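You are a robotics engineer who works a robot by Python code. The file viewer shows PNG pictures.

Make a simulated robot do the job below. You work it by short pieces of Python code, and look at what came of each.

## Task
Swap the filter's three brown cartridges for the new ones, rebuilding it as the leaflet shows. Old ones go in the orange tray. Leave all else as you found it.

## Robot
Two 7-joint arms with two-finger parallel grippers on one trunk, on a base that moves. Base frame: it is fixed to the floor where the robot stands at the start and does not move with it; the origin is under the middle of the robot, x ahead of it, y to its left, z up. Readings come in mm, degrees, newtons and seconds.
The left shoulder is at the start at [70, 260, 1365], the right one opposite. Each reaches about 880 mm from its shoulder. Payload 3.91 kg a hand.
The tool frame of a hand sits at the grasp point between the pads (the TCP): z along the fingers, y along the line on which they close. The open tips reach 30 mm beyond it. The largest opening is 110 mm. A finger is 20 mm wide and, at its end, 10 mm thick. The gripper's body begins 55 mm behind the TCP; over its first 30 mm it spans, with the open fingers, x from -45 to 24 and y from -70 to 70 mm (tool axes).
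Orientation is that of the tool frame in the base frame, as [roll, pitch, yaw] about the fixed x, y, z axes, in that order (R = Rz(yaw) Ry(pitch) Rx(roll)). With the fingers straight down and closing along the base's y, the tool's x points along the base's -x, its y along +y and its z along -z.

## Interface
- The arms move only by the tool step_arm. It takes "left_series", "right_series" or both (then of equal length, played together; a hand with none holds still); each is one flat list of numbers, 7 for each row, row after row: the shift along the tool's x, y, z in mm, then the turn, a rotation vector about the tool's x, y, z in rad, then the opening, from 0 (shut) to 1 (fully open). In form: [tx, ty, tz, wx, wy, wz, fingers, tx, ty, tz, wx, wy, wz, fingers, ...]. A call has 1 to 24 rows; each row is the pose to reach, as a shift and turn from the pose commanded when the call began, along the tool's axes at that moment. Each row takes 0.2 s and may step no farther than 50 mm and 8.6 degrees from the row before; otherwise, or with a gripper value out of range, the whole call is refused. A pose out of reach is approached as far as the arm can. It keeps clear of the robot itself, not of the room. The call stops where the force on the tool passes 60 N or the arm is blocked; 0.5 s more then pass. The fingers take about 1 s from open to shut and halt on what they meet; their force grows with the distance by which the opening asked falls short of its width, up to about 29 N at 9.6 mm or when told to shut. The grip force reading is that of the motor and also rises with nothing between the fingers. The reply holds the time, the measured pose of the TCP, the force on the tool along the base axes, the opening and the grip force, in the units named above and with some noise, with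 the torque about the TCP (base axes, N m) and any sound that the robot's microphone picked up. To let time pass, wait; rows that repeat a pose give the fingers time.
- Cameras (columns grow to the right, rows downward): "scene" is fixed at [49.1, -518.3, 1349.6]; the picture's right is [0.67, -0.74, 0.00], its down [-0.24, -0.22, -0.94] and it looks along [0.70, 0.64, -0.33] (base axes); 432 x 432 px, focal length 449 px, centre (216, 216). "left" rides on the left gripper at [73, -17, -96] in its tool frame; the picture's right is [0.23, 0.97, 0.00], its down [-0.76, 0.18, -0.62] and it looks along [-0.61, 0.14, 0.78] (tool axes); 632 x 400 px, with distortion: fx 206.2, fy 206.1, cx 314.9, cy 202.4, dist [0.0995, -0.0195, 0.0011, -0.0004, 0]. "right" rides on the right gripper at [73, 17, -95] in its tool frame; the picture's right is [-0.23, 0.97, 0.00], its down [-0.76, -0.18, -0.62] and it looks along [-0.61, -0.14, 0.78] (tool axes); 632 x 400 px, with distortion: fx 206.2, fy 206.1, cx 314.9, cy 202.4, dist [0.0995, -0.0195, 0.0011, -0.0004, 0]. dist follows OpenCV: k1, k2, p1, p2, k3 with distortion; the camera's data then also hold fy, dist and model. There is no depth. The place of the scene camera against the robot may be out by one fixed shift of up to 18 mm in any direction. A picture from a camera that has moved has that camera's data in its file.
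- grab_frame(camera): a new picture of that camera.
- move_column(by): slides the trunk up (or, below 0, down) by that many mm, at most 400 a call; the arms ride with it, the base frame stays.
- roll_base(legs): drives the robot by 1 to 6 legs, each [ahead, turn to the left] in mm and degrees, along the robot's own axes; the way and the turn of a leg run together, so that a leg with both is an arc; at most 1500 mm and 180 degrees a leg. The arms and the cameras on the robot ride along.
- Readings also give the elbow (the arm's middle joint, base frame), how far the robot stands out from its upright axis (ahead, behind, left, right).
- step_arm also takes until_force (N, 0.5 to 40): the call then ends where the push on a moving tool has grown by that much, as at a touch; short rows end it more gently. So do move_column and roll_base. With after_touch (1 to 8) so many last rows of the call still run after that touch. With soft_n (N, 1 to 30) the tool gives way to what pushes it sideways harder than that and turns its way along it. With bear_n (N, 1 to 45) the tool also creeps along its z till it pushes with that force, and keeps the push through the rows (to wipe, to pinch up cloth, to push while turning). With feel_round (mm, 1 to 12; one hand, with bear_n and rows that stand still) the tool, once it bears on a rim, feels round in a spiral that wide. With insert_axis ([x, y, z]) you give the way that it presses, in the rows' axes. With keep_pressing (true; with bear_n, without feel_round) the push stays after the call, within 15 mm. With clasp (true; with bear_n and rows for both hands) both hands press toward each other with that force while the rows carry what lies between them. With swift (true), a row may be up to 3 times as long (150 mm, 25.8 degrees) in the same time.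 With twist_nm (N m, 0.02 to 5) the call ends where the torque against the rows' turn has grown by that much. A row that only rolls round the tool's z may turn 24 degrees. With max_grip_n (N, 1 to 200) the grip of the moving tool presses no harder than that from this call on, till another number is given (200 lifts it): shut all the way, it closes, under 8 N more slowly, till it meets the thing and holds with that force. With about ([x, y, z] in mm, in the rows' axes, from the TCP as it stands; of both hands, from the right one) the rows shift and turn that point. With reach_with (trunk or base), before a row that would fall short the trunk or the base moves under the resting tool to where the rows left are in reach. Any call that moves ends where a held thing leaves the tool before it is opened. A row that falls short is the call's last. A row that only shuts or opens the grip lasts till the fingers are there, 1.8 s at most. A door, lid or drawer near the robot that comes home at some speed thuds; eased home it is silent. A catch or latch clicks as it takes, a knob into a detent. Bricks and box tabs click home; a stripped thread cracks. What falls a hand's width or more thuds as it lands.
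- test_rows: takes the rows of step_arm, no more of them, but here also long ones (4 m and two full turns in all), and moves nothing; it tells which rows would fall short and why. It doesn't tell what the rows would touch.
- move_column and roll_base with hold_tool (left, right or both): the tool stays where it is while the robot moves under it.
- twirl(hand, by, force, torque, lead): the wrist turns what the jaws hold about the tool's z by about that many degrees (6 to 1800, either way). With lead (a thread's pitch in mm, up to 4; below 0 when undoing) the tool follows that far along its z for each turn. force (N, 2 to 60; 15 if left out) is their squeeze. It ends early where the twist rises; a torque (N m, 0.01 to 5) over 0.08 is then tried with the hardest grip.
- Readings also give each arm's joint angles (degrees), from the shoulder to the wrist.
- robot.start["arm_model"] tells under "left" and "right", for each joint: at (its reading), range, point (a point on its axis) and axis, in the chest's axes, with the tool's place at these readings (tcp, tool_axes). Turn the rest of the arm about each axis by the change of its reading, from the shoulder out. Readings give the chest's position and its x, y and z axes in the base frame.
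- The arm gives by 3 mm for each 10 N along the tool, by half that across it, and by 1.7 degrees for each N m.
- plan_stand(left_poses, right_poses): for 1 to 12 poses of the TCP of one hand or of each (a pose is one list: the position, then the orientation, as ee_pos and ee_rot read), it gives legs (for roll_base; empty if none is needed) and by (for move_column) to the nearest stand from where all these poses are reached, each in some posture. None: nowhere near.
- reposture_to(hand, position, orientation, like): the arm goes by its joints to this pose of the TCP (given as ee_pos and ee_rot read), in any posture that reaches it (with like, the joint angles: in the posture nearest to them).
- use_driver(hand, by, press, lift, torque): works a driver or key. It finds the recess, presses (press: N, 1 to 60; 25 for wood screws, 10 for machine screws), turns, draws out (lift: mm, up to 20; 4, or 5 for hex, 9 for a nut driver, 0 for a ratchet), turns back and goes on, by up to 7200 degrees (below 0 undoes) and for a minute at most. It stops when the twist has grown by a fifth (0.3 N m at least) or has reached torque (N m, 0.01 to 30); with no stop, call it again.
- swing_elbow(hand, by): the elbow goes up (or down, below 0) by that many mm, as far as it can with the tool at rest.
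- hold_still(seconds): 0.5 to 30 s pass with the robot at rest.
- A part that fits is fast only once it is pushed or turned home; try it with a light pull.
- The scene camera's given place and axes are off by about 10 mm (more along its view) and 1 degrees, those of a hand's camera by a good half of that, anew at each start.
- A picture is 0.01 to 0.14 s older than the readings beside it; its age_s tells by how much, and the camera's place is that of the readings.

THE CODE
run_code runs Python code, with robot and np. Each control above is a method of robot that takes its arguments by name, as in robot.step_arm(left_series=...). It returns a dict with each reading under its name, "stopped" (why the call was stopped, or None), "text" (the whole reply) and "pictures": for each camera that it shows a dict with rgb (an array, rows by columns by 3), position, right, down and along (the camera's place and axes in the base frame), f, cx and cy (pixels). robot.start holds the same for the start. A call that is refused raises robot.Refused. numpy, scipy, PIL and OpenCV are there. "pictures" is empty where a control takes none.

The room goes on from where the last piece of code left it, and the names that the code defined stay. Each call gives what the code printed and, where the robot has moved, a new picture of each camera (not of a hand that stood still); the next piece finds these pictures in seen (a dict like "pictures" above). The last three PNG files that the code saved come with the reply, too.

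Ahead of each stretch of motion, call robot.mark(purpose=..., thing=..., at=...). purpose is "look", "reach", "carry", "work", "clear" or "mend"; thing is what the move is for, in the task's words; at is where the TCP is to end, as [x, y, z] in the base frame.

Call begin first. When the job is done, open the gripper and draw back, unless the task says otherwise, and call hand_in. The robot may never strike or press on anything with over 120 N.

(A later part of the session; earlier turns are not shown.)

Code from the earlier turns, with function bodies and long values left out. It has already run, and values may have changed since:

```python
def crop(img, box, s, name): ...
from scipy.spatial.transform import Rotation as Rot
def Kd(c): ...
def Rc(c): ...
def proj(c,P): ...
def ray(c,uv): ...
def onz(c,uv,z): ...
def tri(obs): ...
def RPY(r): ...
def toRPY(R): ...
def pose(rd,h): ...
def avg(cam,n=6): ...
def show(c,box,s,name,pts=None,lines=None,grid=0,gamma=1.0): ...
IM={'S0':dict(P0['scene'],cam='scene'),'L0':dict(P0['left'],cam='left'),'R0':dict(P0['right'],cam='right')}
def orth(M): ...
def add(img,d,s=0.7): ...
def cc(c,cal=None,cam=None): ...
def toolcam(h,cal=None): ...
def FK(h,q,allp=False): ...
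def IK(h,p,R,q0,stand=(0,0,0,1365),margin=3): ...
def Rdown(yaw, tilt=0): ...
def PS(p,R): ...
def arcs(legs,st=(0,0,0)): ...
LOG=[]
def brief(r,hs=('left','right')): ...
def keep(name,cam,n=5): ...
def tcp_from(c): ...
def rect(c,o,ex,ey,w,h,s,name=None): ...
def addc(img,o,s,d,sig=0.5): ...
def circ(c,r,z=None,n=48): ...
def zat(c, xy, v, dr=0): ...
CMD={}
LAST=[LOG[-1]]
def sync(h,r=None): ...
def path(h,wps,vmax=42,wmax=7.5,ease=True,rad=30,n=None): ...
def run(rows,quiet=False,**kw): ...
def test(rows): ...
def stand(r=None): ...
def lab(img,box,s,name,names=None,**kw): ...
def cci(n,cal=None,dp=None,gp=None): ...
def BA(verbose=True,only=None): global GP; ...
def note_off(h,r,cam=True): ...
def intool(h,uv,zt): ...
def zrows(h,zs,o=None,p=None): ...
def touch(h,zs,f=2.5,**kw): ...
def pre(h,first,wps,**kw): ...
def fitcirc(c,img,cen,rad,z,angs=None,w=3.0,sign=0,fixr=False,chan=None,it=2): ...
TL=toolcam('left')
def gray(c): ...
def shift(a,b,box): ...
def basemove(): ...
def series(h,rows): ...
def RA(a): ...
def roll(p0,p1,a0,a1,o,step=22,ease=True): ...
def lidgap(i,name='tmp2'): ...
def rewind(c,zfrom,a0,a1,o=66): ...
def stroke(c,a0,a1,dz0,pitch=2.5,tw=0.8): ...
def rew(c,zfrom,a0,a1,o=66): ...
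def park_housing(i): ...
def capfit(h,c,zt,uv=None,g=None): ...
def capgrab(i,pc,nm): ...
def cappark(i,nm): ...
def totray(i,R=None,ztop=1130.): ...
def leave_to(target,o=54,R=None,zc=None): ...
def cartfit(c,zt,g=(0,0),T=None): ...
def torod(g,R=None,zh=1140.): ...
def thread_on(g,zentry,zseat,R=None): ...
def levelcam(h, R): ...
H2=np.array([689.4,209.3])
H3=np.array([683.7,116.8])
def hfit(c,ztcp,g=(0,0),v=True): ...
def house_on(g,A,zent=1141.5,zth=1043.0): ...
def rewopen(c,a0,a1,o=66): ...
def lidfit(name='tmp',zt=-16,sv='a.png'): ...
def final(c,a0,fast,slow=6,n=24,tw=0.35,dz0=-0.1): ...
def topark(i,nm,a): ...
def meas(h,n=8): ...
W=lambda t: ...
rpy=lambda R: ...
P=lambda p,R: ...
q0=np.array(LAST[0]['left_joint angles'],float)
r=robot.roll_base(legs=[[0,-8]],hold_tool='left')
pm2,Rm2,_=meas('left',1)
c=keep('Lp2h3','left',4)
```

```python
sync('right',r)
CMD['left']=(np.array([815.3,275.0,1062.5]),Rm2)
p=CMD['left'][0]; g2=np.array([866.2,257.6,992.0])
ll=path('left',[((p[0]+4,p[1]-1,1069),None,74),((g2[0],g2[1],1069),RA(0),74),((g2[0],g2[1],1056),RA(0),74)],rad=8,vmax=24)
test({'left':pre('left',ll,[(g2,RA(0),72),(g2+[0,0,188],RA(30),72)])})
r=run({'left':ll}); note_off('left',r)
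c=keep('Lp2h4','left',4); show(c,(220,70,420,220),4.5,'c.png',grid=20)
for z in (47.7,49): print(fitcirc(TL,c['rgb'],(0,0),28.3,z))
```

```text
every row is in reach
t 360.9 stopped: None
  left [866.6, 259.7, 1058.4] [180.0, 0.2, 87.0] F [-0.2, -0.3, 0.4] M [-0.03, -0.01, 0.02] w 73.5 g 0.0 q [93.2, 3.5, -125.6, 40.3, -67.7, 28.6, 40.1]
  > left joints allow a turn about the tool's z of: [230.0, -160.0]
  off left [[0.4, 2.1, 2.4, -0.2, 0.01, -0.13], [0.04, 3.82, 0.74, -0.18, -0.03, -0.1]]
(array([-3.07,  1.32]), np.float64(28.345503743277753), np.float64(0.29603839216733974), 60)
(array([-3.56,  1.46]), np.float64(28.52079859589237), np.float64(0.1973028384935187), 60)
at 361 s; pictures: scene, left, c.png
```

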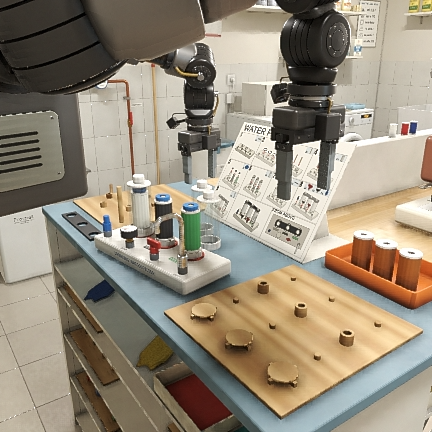

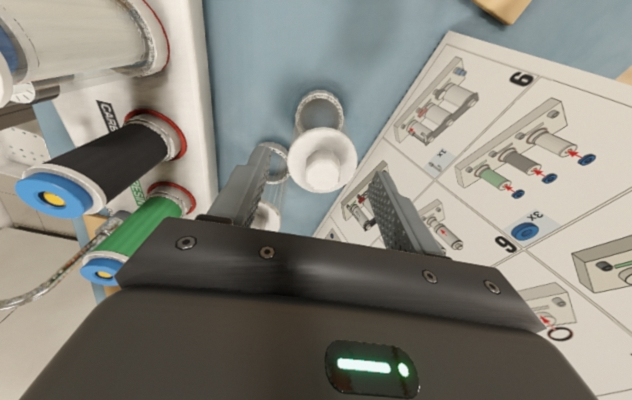

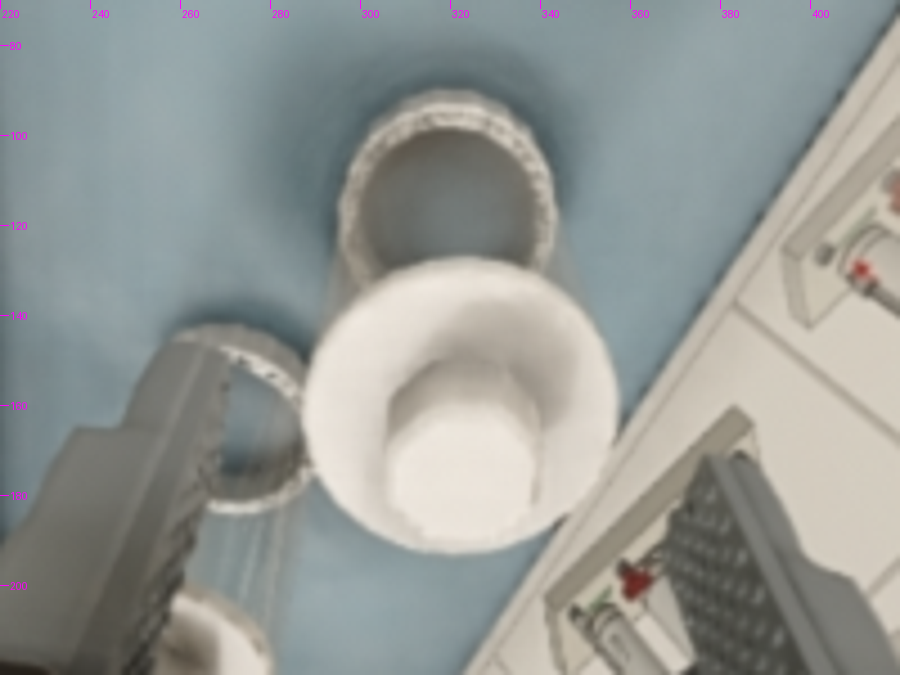

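```python
CMD['left']=(CMD['left'][0]+np.array([0,2.0,0.2]),CMD['left'][1])
g2=np.array([867.3,255.0,992.0])
ll=path('left',[((g2[0],g2[1],1036),RA(0),72),(g2,RA(0),70)],rad=8,vmax=26)
r=run({'left':ll}); lidfit('Lp2i')
c=IM['Lp2i']; print(fitcirc(TL,c['rgb'],(1,0),27,112,angs=np.arange(-100,101,5)))
```

```text
t 362.1 stopped: None
  left [868.1, 254.6, 992.3] [-179.9, 0.2, 87.0] F [-0.9, -0.4, 0.0] M [0.03, 0.01, 0.0] w 70.1 g 0.1 q [85.3, -1.2, -131.3, 29.3, -62.2, 32.4, 38.9]
  > left joints allow a turn about the tool's z of: [230.0, -140.0]
  lid [1.39 0.2 ] 28.04 0.36
(array([-2.62,  0.44]), np.float64(29.380851178656755), np.float64(0.5340216984640804), 40)
at 362 s; pictures: scene, left, a.png
```

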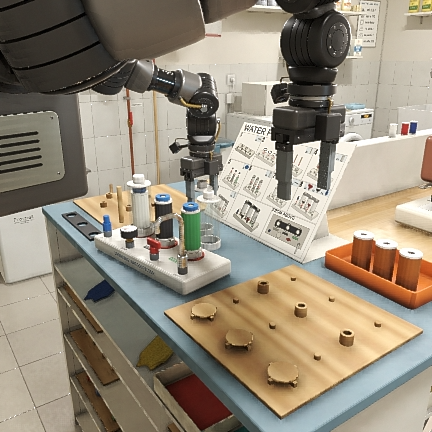

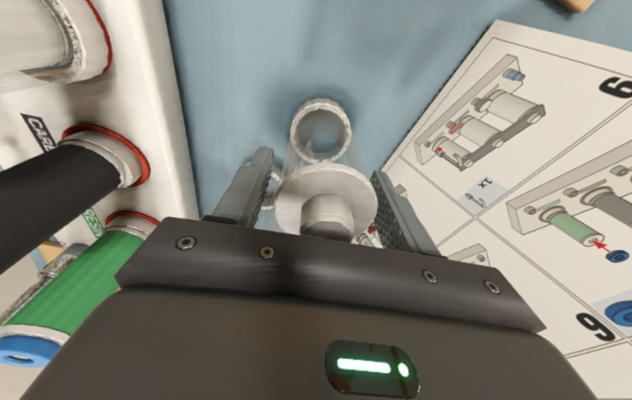

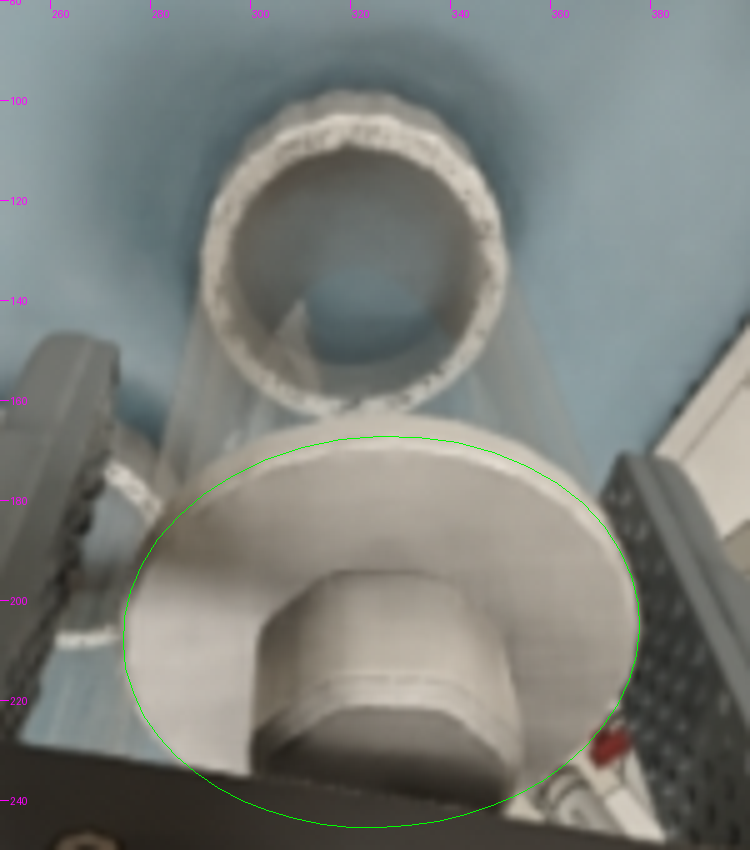

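```python
g2=g2+np.array([0.3,0.7,0])
r=run({'left':[(g2,RA(0),70/110),(g2,RA(0),0)]},quiet=True); print(r['left_grip_width'],r['left_grasp_force'],r['left_wrist_force']); assert 54<r['left_grip_width']<58
c=keep('Lp2j','left',4)
def tohover(H,A,nm):
    robot.mark(purpose='carry',thing='housing of the %s cartridge'%nm,at=[float(H[0]),float(H[1]),1043.])
    pl=CMD['left'][0].copy(); q=pl[:2]+(H-pl[:2])*0.18
    return pre('left',[(pl+[0,0,5],RA(0),0),(pl+[0,0,22],RA(0),0)],[(pl+[0,0,50],RA(2)),((q[0],q[1],1180),RA(A*0.5)),((H[0],H[1],1180),RA(A-1)),((H[0],H[1],1164),RA(A))],rad=25,vmax=36,wmax=8)
ll=tohover(H2,70,'black')
for x in ll: print(x[0].round(0),end=' ')
test({'left':ll})
```

```text
55.7 28.7 [-0.5, -1.1, -0.2]
[868. 256. 997.] [ 868.  256. 1014.] [ 867.  256. 1032.] [ 863.  255. 1061.] [ 856.  253. 1091.] [ 849.  251. 1122.] [ 842.  249. 1152.] [ 829.  246. 1175.] [ 801.  238. 1180.] [ 770.  230. 1180.] [ 739.  222. 1180.] [ 708.  214. 1180.] [ 691.  210. 1175.] [ 689.  209. 1164.] every row is in reach
at 363 s; pictures: scene, left
```

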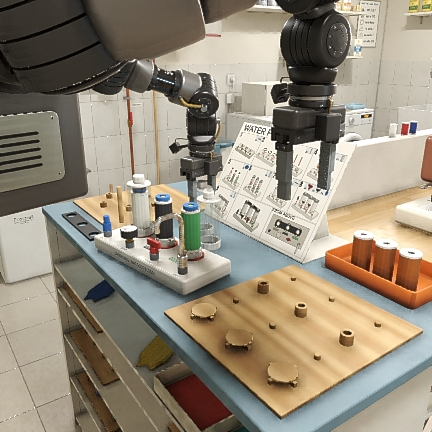

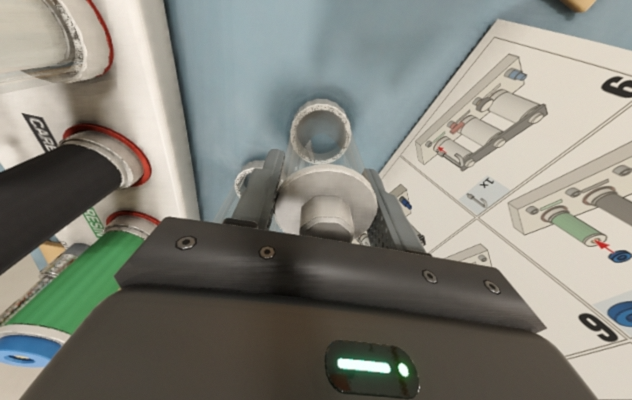

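```python
r=run({'left':ll}); note_off('left',r)
c=keep('Lh2h','left',4); hfit(c,1165.2)
s=keep('tmp','scene',4); show(s,(100,120,240,280),6,'b.png',grid=20); basemove()
for nm in ('Lh1h','Lp1j','Lp2j','Lh2h','Lp2','Lp1'): print(nm,shift(IM['Lp1j'],IM[nm],(296,155,356,176)), fitcirc(TL,IM[nm]['rgb'],(1,0),28.3,-16,angs=np.r_[np.arange(-120,-40,4),np.arange(40,120,4)])[:2])
show(c,(250,70,400,250),5,'c.png',grid=20)
```

```text
t 366.7 stopped: None
  left [690.0, 207.5, 1164.9] [-180.0, 0.0, 157.3] F [0.6, 0.5, -0.9] M [0.03, 0.01, -0.01] w 55.7 g 29.0 q [111.6, 18.1, -112.5, 105.5, -69.7, 15.8, 155.0]
  > left joints allow a turn about the tool's z of: [330.0, -20.0]
  off left [[0.6, -1.8, 0.9, -0.0, 0.0, 0.17], [-0.33, -0.44, 0.71, 0.06, 0.14, 0.13]]
  rod [-0.11  2.44] 5.74 0.23 60
  cap [0.28 2.5 ] 17.07 0.18 44
  collar [ 0.89 -1.6 ] 28.1 0.7 39
  collar in [-1.91  0.08] 24.49 0.11 30
  seal [-1.44  2.15] 28.98 0.16 39
  base px [0.57, -0.41, 0.02, -0.46]
Lh1h [-2.869999885559082, 0.7599999904632568] (array([ 0.86, -0.62]), np.float64(27.491166194982803))
Lp1j [-0.0, -0.0] (array([ 0.05, -0.05]), np.float64(27.416085352072837))
Lp2j [1.1799999475479126, -1.3899999856948853] (array([ 0.88, -0.02]), np.float64(28.290741256383534))
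Lh2h [0.9200000166893005, -0.07999999821186066] (array([0.45, 0.41]), np.float64(27.847817185990518))
Lp2 [-1.4500000476837158, -2.390000104904175] (array([0.83, 0.23]), np.float64(27.766489723004955))
Lp1 [-0.41999998688697815, -1.4900000095367432] (array([0.44, 0.38]), np.float64(27.795785244313684))
at 367 s; pictures: scene, left, a.png, b.png, c.png
```

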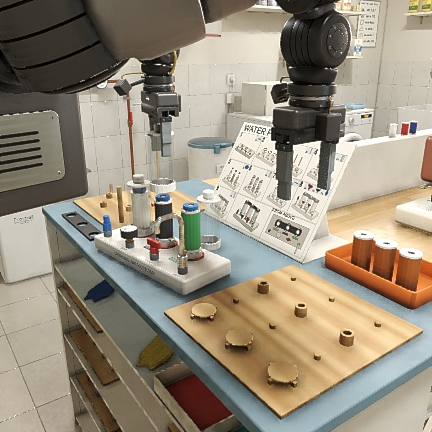

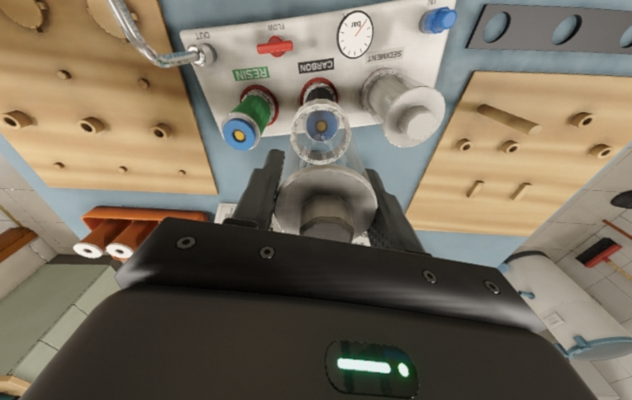

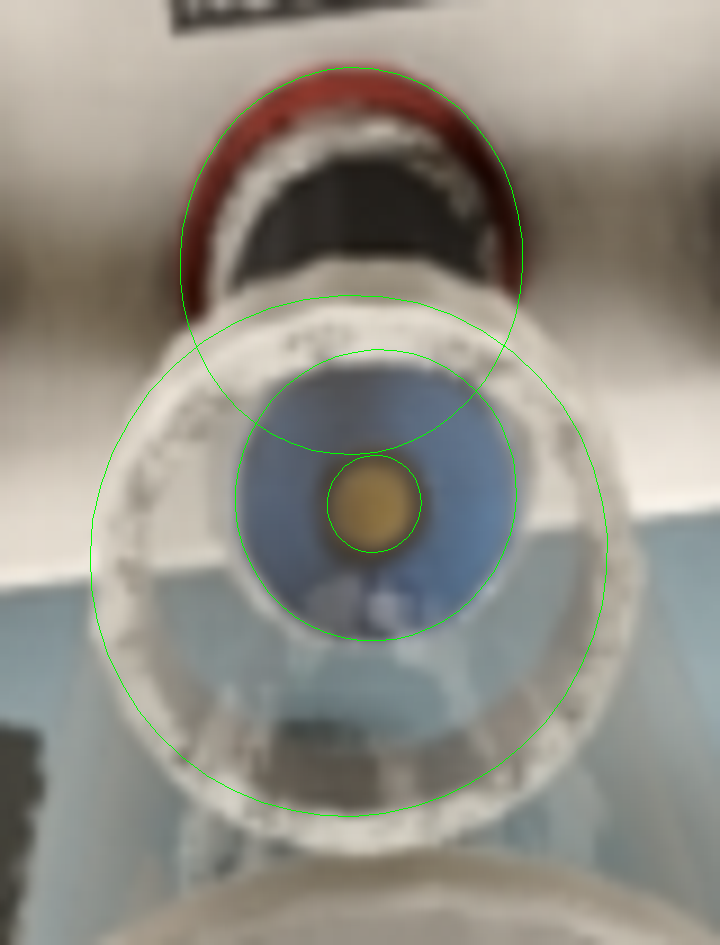

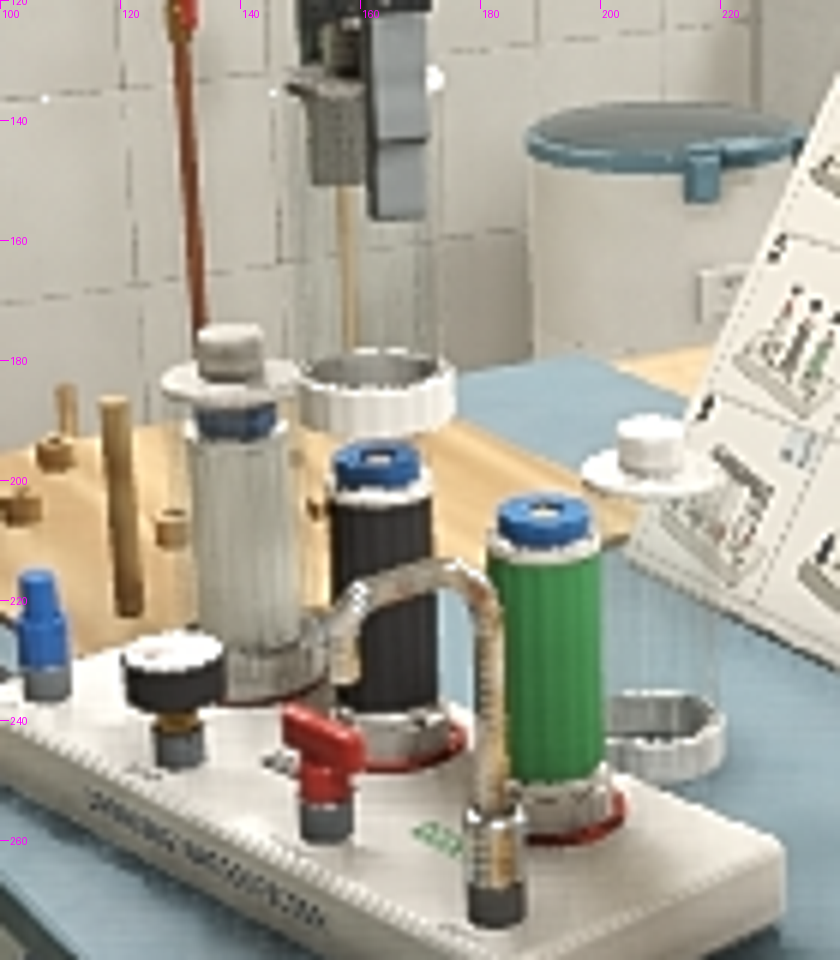

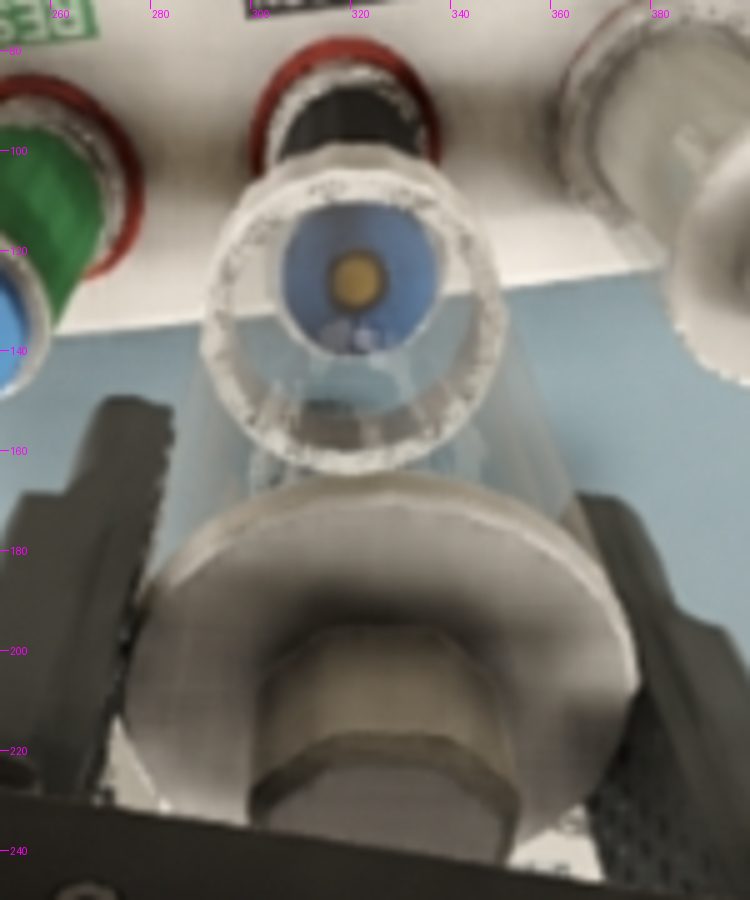

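```python
r=house_on((689.9,211.0),70,zth=1042.6)
c=keep('Lh2s','left',4); show(c,(250,70,400,250),5,'a.png',grid=20)
s=keep('tmp','scene',4); show(s,(100,140,220,280),6,'b.png',grid=20); basemove(); print(CMD['left'][0])
```

```text
t 368.6 stopped: None
  left [688.8, 208.8, 1133.6] [179.9, -0.1, 157.2] F [-0.1, 0.2, -1.6] M [0.05, 0.01, 0.0] w 55.7 g 28.9 q [107.8, 18.0, -113.7, 105.0, -68.4, 12.0, 154.4]
  > left joints allow a turn about the tool's z of: [330.0, -20.0]
t 370.1 stopped: None
  left [691.3, 209.1, 1051.4] [179.9, -0.1, 157.2] F [-0.9, 0.7, -1.9] M [-0.01, 0.0, -0.03] w 55.7 g 28.8 q [99.2, 16.4, -117.9, 100.7, -63.7, 4.2, 151.8]
  > left joints allow a turn about the tool's z of: [330.0, -20.0]
t 371.7 stopped: stopped in row 6 (left hand): the force on the tool changed by as much as was asked; the commanded pose now lies on the row's line, as far along as the tool got
  left [690.1, 210.5, 1043.9] [180.0, 0.1, 157.2] F [-1.8, -2.8, -3.1] M [-0.02, -0.19, -0.02] w 55.6 g 29.1 q [98.2, 16.4, -118.0, 100.5, -63.3, 3.1, 151.6]
  > left joints allow a turn about the tool's z of: [330.0, -20.0]
  > stopped in row 6 (left hand): the force on the tool changed by as much as was asked; the commanded pose now lies on the row's line, as far along as the tool got
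  touch z 1043.4
  base px [0.55, -0.5, 0.07, -0.43]
[ 689.9   211.   1042.93]
at 372 s; pictures: scene, left, a.png, b.png
```

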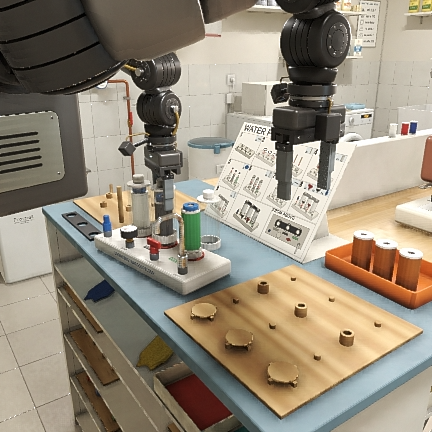

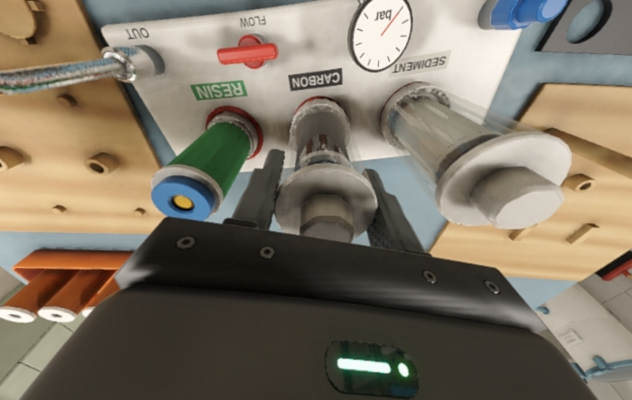

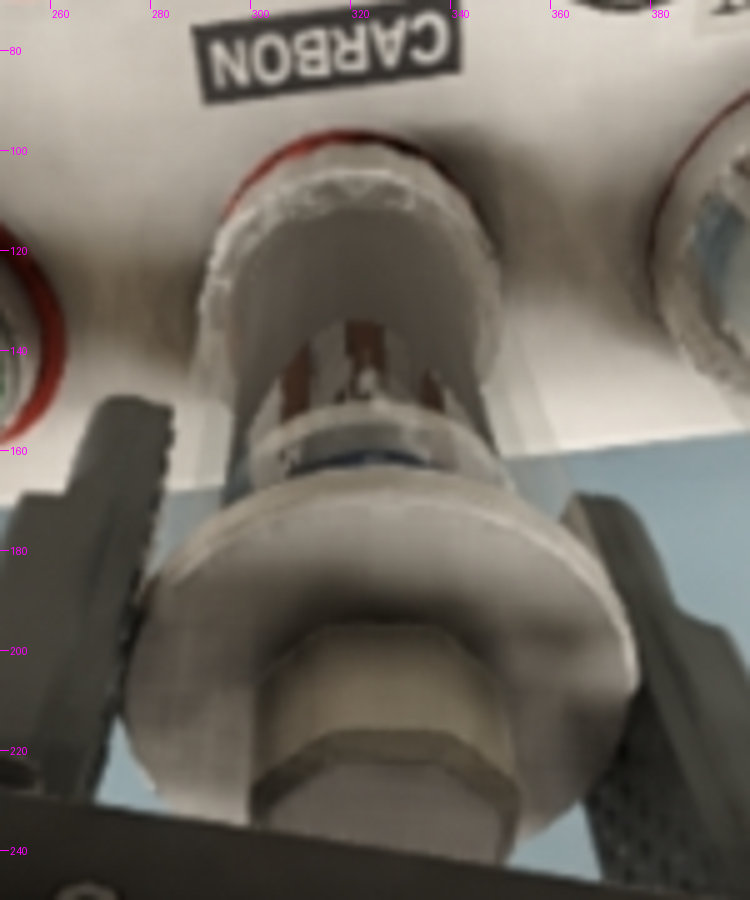

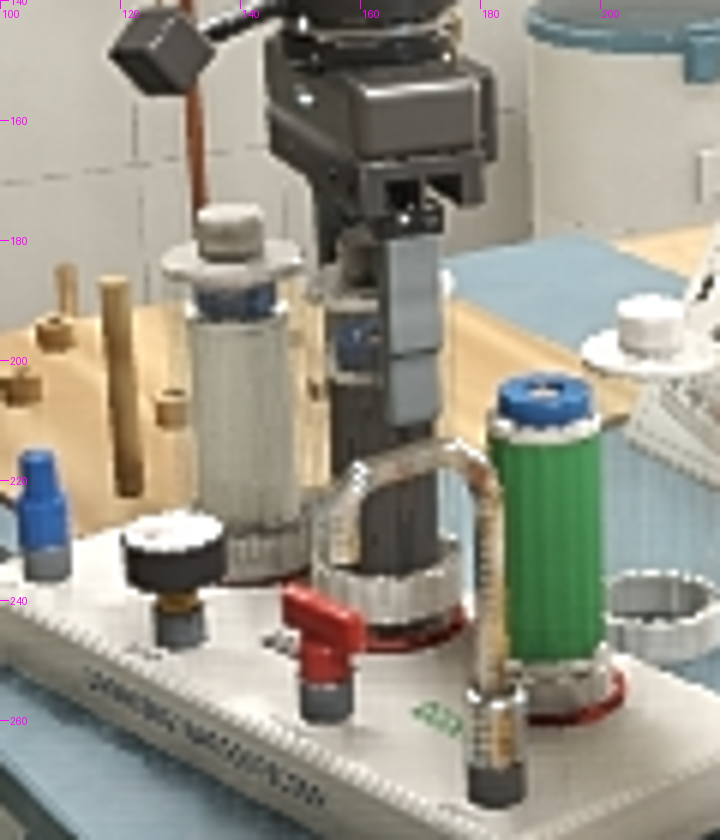

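```python
robot.mark(purpose='work',thing='housing of the black cartridge',at=[689.6,210.5,1035.5])
c0=CMD['left'][0].copy(); c2=c0+np.array([-0.3,-0.5,0])
rows=roll(c0+[0,0,-0.3],c2+[0,0,-0.6-310/360*2.5],70,-240,0,step=23)
r=run({'left':rows},quiet=True,twist_nm=0.3); print(r['stopped'],r['left_ee_pos'],r['left_wrist_force'],r['left_moment'],r['left_joint angles']); assert not r['stopped']
lidfit(sv='b.png')
c2=np.array([689.5,210.4,1040.4])
r=rewopen(c2,-240,70); lidfit(); basemove()
```

```text
None [690.1, 209.4, 1039.7] [0.1, -0.7, -2.5] [0.0, -0.02, 0.02] [103.6, 12.7, -129.1, 101.6, -52.4, 6.2, -154.9]
  lid [ 1.32 -1.  ] 28.73 0.21
rewound None [689.5, 209.0, 1041.0] [179.9, 0.1, 157.4] [-0.1, -0.3, 1.1] [0.0, 0.03, 0.0]
  lid [1.86 0.19] 28.06 0.17
  base px [0.54, -0.52, 0.1, -0.41]
at 379 s; pictures: scene, left, b.png, a.png
```

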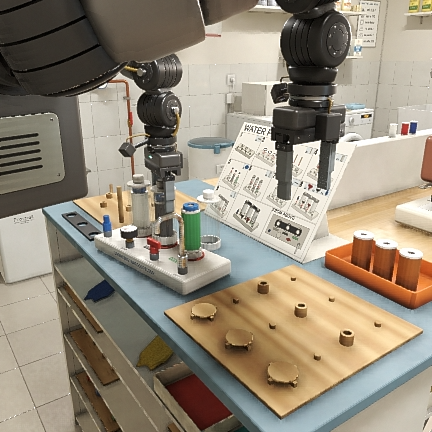

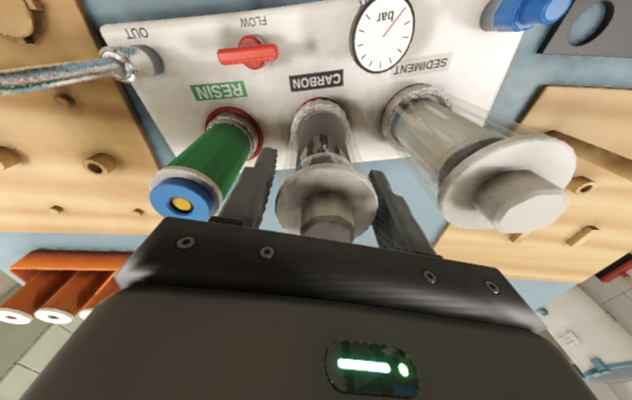

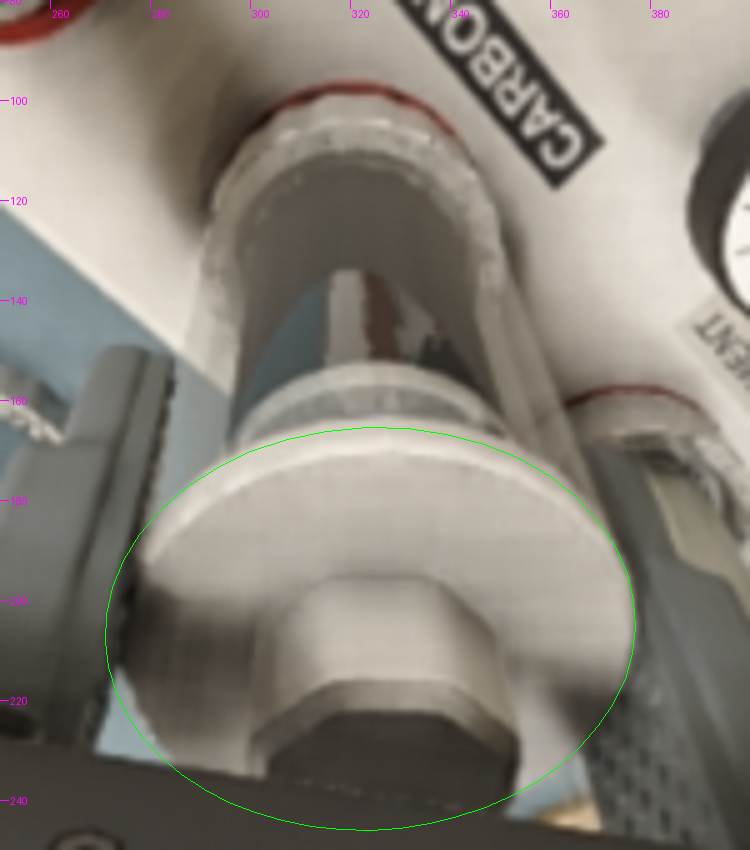

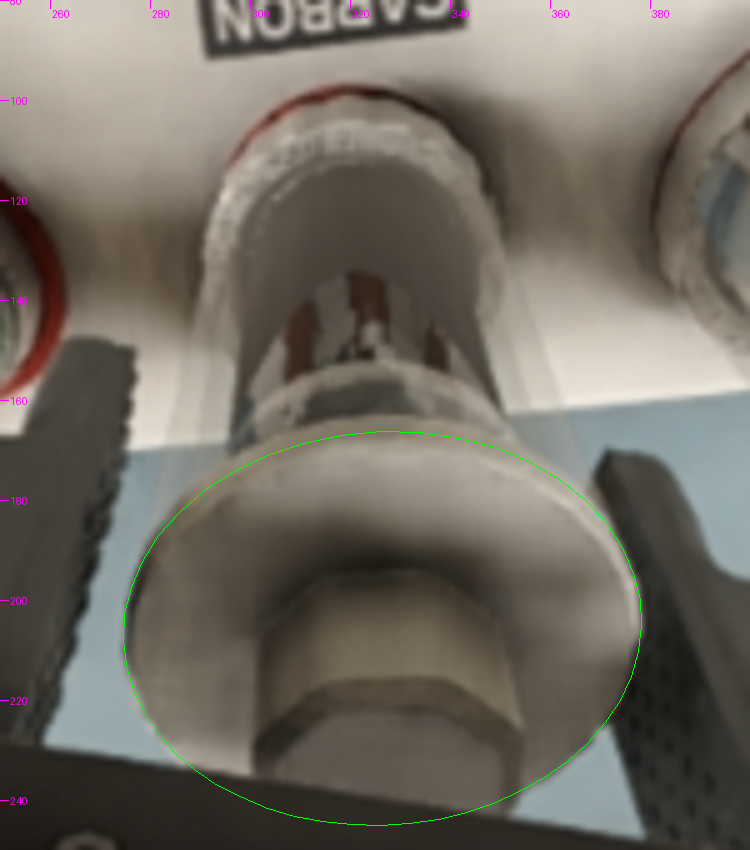

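```python
c2=np.array([689.25,210.75,1040.4])
r=run({'left':[(c2,RA(70),0)]},quiet=True); print(r['left_grip_width'],r['left_grasp_force'],r['left_wrist_force'],r['left_moment'])
r=stroke(c2,70,-240,-0.1,tw=0.25); assert not r['stopped']
c2[2]-=2.15
r=rew(c2,CMD['left'][0][2],-240,70)
r=stroke(c2,70,-240,-0.1,tw=0.2); assert not r['stopped']
c2[2]-=2.15
r=rewopen(c2,-240,70); lidfit(); basemove()
s=keep('tmp2','scene',4); show(s,(100,140,220,280),6,'b.png',grid=20)
```

```text
56.8 28.6 [1.3, -2.4, 1.0] [0.02, -0.03, -0.01]
stroke 70 -240 None [690.6, 209.2, 1039.1] -152.9 F [2.4, -1.9, 0.1] M [0.0, -0.02, 0.02] j7 -155.2
rewind None 56.2 28.2 F [-0.1, 0.9, 0.4] j7 148.6
stroke 70 -240 None [689.9, 208.6, 1036.7] -152.9 F [-1.3, -4.0, 0.0] M [-0.06, 0.02, 0.03] j7 -155.3
rewound None [689.5, 210.2, 1037.4] [179.8, 0.0, 157.1] [-1.2, 1.5, 0.7] [0.05, -0.02, 0.01]
  lid [ 3.   -1.03] 27.52 0.14
  base px [0.54, -0.53, 0.07, -0.41]
at 397 s; pictures: scene, left, a.png, b.png
```

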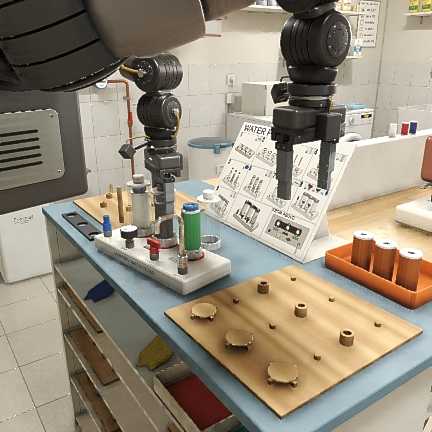

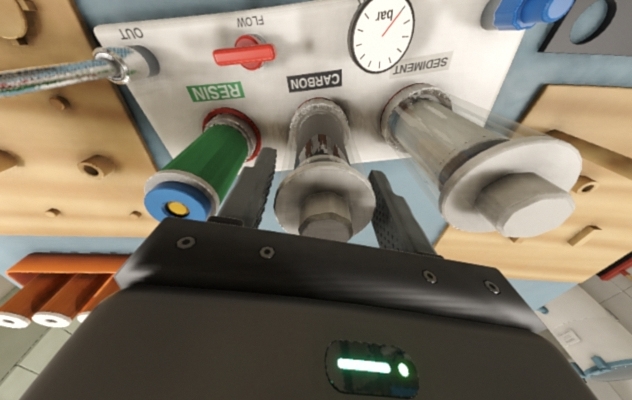

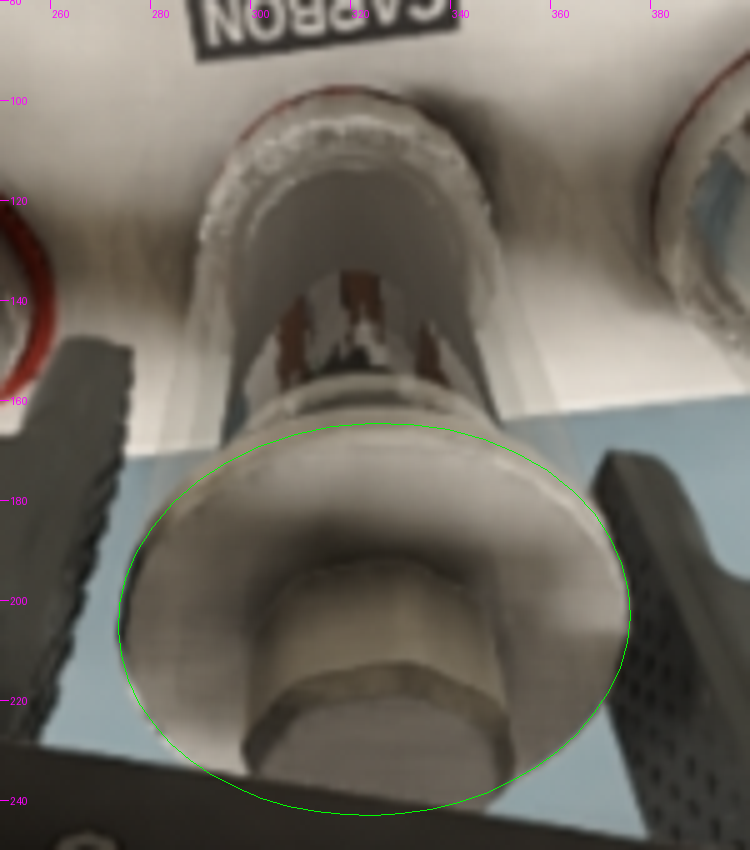

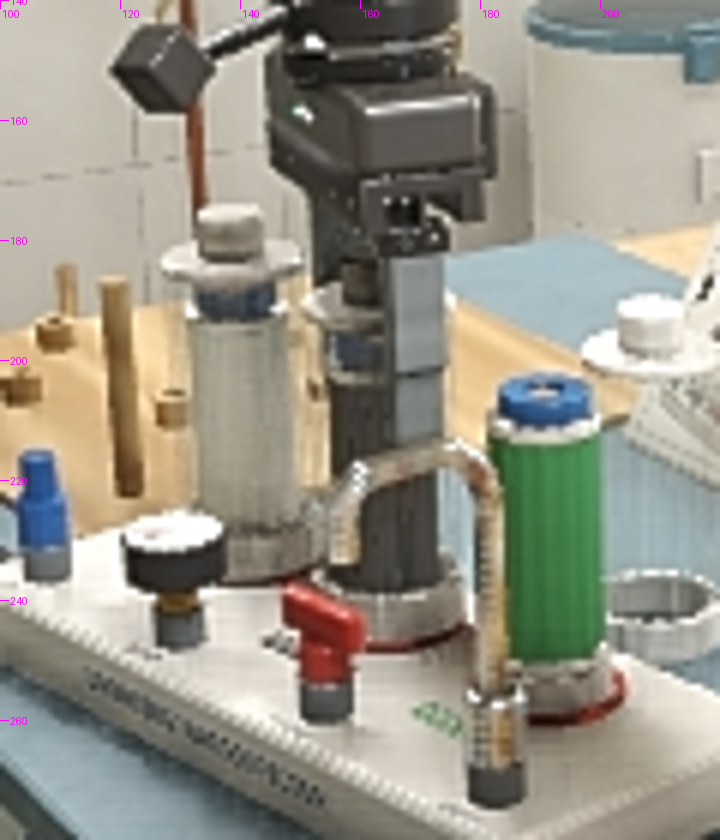

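```python
c2=c2+np.array([-1.0,-0.4,-0.7])
r=run({'left':[(c2,RA(70),66/110),(c2,RA(70),0)]},quiet=True); print(r['left_grip_width'],r['left_grasp_force'],r['left_wrist_force'],r['left_moment'])
r,a2=final(c2,70,100,slow=5.5)
basemove(); lidgap(2); lidfit()
```

```text
56.1 28.7 [-0.8, -1.0, -0.4] [0.47, 0.06, 0.06]
final stopped in row 17 (left hand): the torque grew by the amount asked; the commanded pose is now the measured one [690.8, 209.2, 1035.3] [180.0, 0.1, -0.8] F [1.3, 1.1, 0.2] M [0.15, 0.02, -0.27] w 56.0
  A -87.9 turned 157.9
  base px [0.55, -0.46, -0.06, -0.27]
  R [ 75  81  77  68  57  49 137 158 224 204  90  69  62  62  56 105 199 176  94  67  71]
  lid [ 2.04 -0.85] 27.96 0.31
at 402 s; pictures: scene, left, a.png
```

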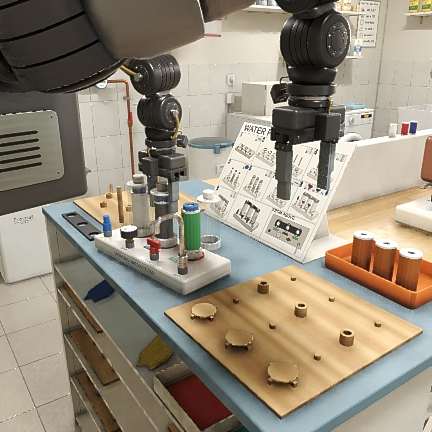

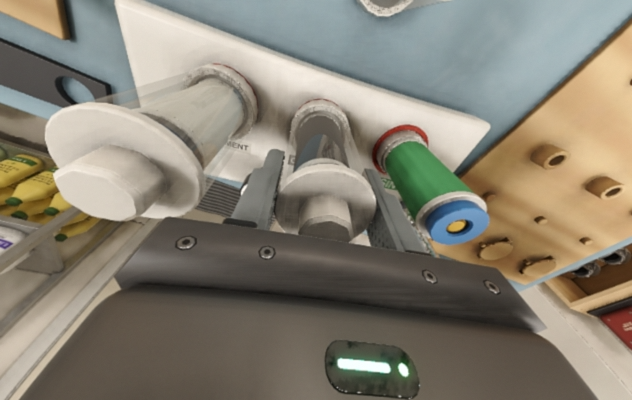

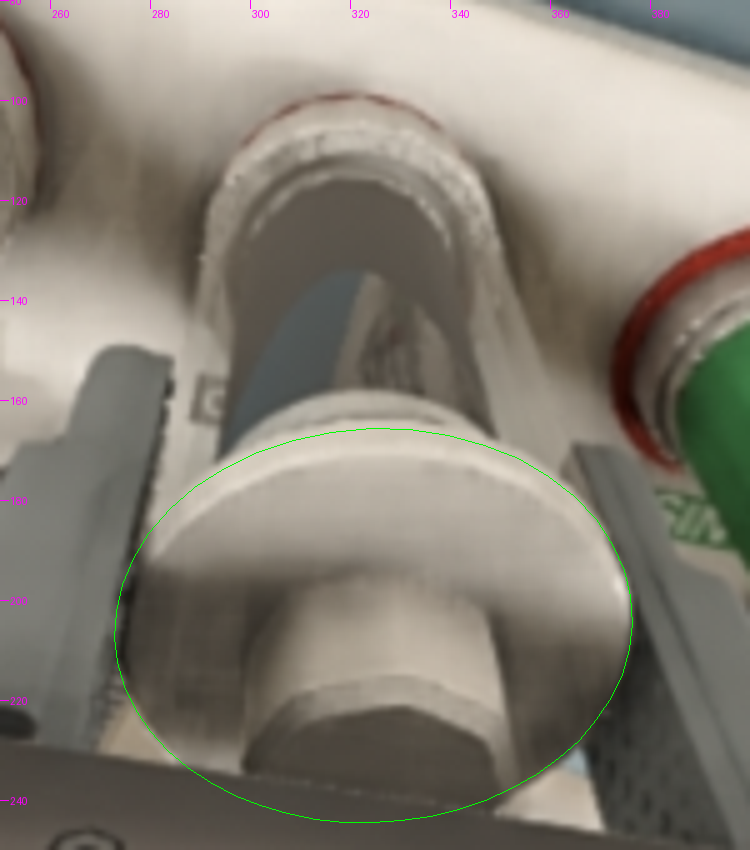

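```python
topark(3,'green',a2)
s=keep('tmp2','scene',4); show(s,(100,140,240,280),6,'b.png',grid=20); basemove()
```

```text
[ 691.  209. 1035.] [ 691.  209. 1052.] [ 691.  209. 1083.] [ 696.  208. 1105.] [ 709.  205. 1108.] [ 724.  202. 1108.] [ 739.  198. 1108.] [ 754.  195. 1108.] [ 769.  192. 1108.] [ 785.  188. 1108.] [ 799.  185. 1108.] [ 810.  183. 1098.] [ 811.  183. 1075.] [ 811.  183. 1064.] t 405.3 stopped: None
  left [810.7, 182.1, 1063.9] [-179.8, 0.2, 88.1] F [-0.5, 0.8, 0.0] M [-0.01, 0.03, -0.03] w 71.6 g 0.1 q [96.0, 4.4, -118.1, 61.9, -67.8, 18.1, 59.2]
  > left joints allow a turn about the tool's z of: [250.0, -120.0]
  off left [[-0.3, -0.5, -0.1, -0.19, 0.21, 0.97], [-0.56, 1.34, 0.95, -0.13, 0.07, 0.89]]
(array([-1.15,  0.62]), np.float64(28.415227005125892), np.float64(0.2676447881405011), 60)
(array([-1.78,  0.8 ]), np.float64(28.627328496321873), np.float64(0.2684943224343943), 60)
  base px [0.62, -0.32, -0.01, -0.44]
at 405 s; pictures: scene, left, c.png, b.png
```

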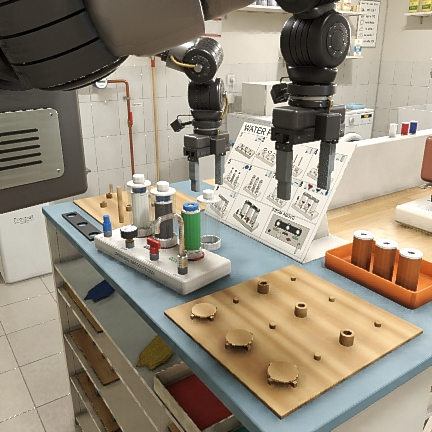

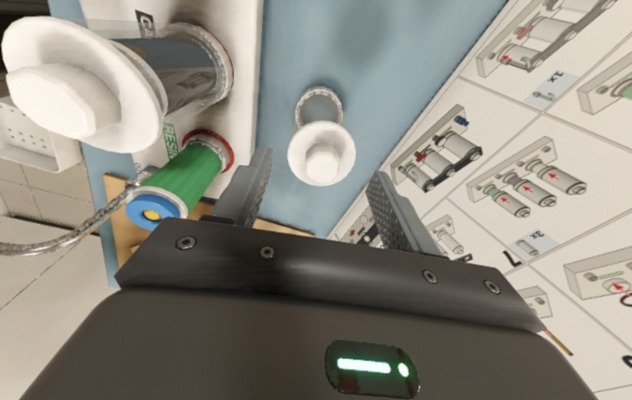

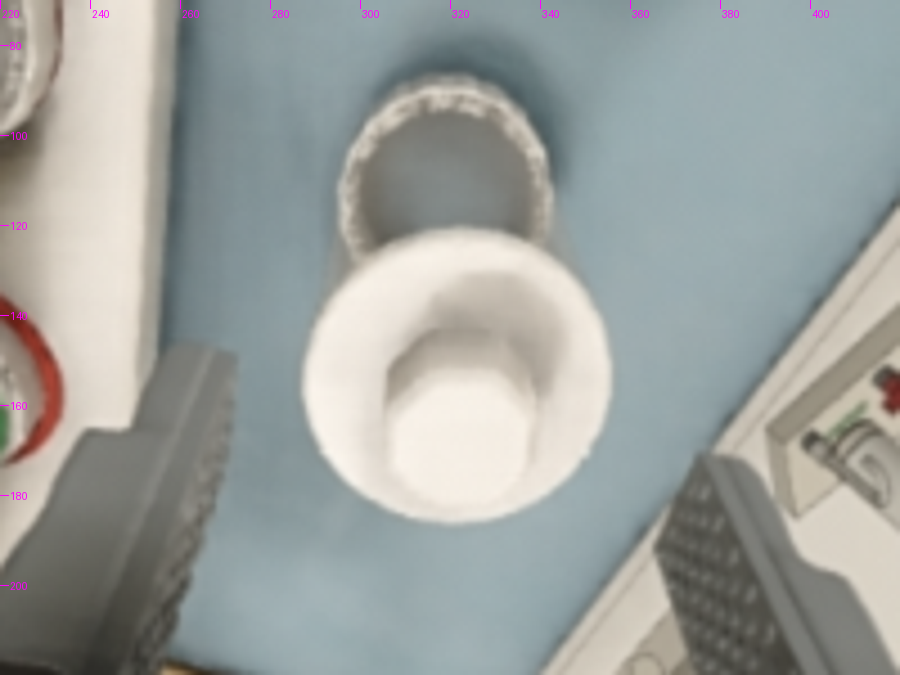

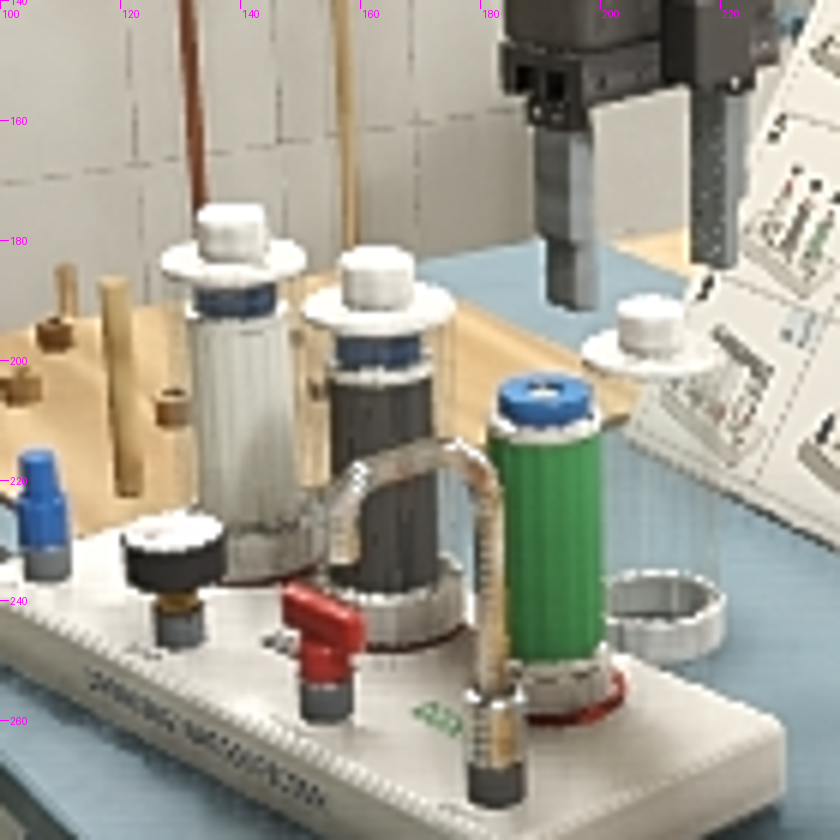

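```python
Rfix=Rot.from_rotvec(np.radians([-0.1,0.1,0.95])).as_matrix()
CMD['left']=(CMD['left'][0],Rfix@CMD['left'][1])
g3=CMD['left'][0]+np.array([0.6,-2.4,0]); g3[2]=992.4; print(g3)
ll=path('left',[((g3[0],g3[1],1040),RA(0),72),(g3,RA(0),70)],rad=8,vmax=26)
r=run({'left':ll}); lidfit('Lp3i')
```

```text
[811.6 180.2 992.4]
t 406.8 stopped: None
  left [811.6, 181.6, 993.0] [179.8, 0.0, 87.0] F [-0.7, 0.3, 0.5] M [-0.03, -0.04, 0.02] w 70.7 g 0.0 q [88.4, 2.3, -120.5, 55.5, -63.0, 15.2, 56.0]
  > left joints allow a turn about the tool's z of: [240.0, -130.0]
  lid [0.99 0.22] 27.99 0.21
at 407 s; pictures: scene, left, a.png
```

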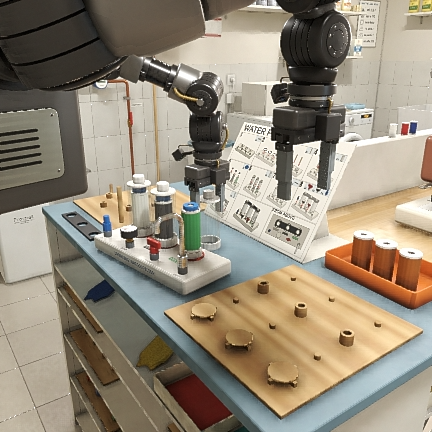

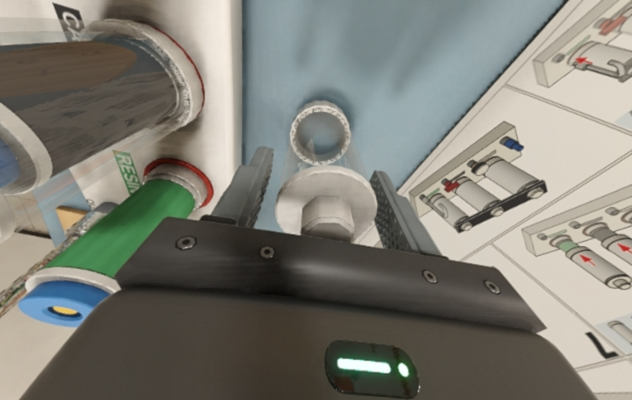

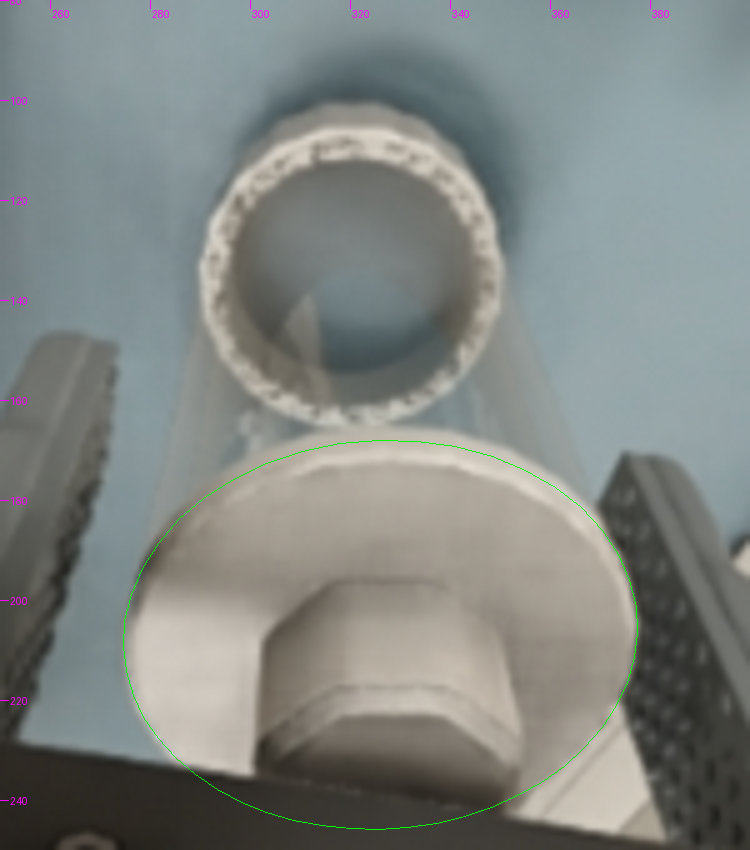

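```python
r=run({'left':[(g3,RA(0),0)]},quiet=True); print(r['left_grip_width'],r['left_grasp_force'],r['left_wrist_force']); assert 54<r['left_grip_width']<58
c=keep('Lp3j','left',4)
ll=tohover(H3,66,'green')
for x in ll: print(x[0].round(0),end=' ')
t=robot.test_rows(left_series=series('left',ll))['text']; print(t); assert 'every row' in t
r=run({'left':ll}); note_off('left',r)
c=keep('Lh3h','left',4); hfit(c,1165.0)
s=keep('tmp','scene',4); show(s,(100,120,240,280),6,'b.png',grid=20); basemove()
show(c,(250,70,400,250),5,'c.png',grid=20)
```

```text
55.6 29.1 [0.2, -0.2, 0.6]
[812. 180. 997.] [ 812.  180. 1014.] [ 811.  180. 1033.] [ 808.  178. 1065.] [ 802.  176. 1099.] [ 797.  173. 1132.] [ 790.  170. 1165.] [ 773.  161. 1179.] [ 749.  149. 1180.] [ 724.  137. 1180.] [ 699.  125. 1180.] [ 685.  118. 1176.] [ 684.  117. 1164.] every row is in reach
t 410.8 stopped: None
  left [682.4, 118.1, 1165.3] [179.9, 0.2, 152.9] F [0.1, -0.3, -2.1] M [-0.01, 0.02, 0.0] w 55.6 g 28.4 q [109.8, 5.7, -109.2, 97.9, -70.4, 17.0, 156.3]
  > left joints allow a turn about the tool's z of: [340.0, -20.0]
  off left [[-1.3, 1.3, 1.3, -0.0, -0.22, -0.23], [-1.75, 2.66, -1.3, -0.05, -0.3, -0.19]]
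  rod [-1.85  0.62] 5.86 0.16 60
  cap [-2.09  0.54] 17.13 0.19 44
  collar [0.6  0.56] 28.0 0.57 40
  collar in [5.35 1.09] 26.34 0.46 28
  seal [-0.75  0.06] 28.98 0.22 41
  base px [0.56, -0.46, -0.0, -0.46]
at 411 s; pictures: scene, left, a.png, b.png, c.png
```

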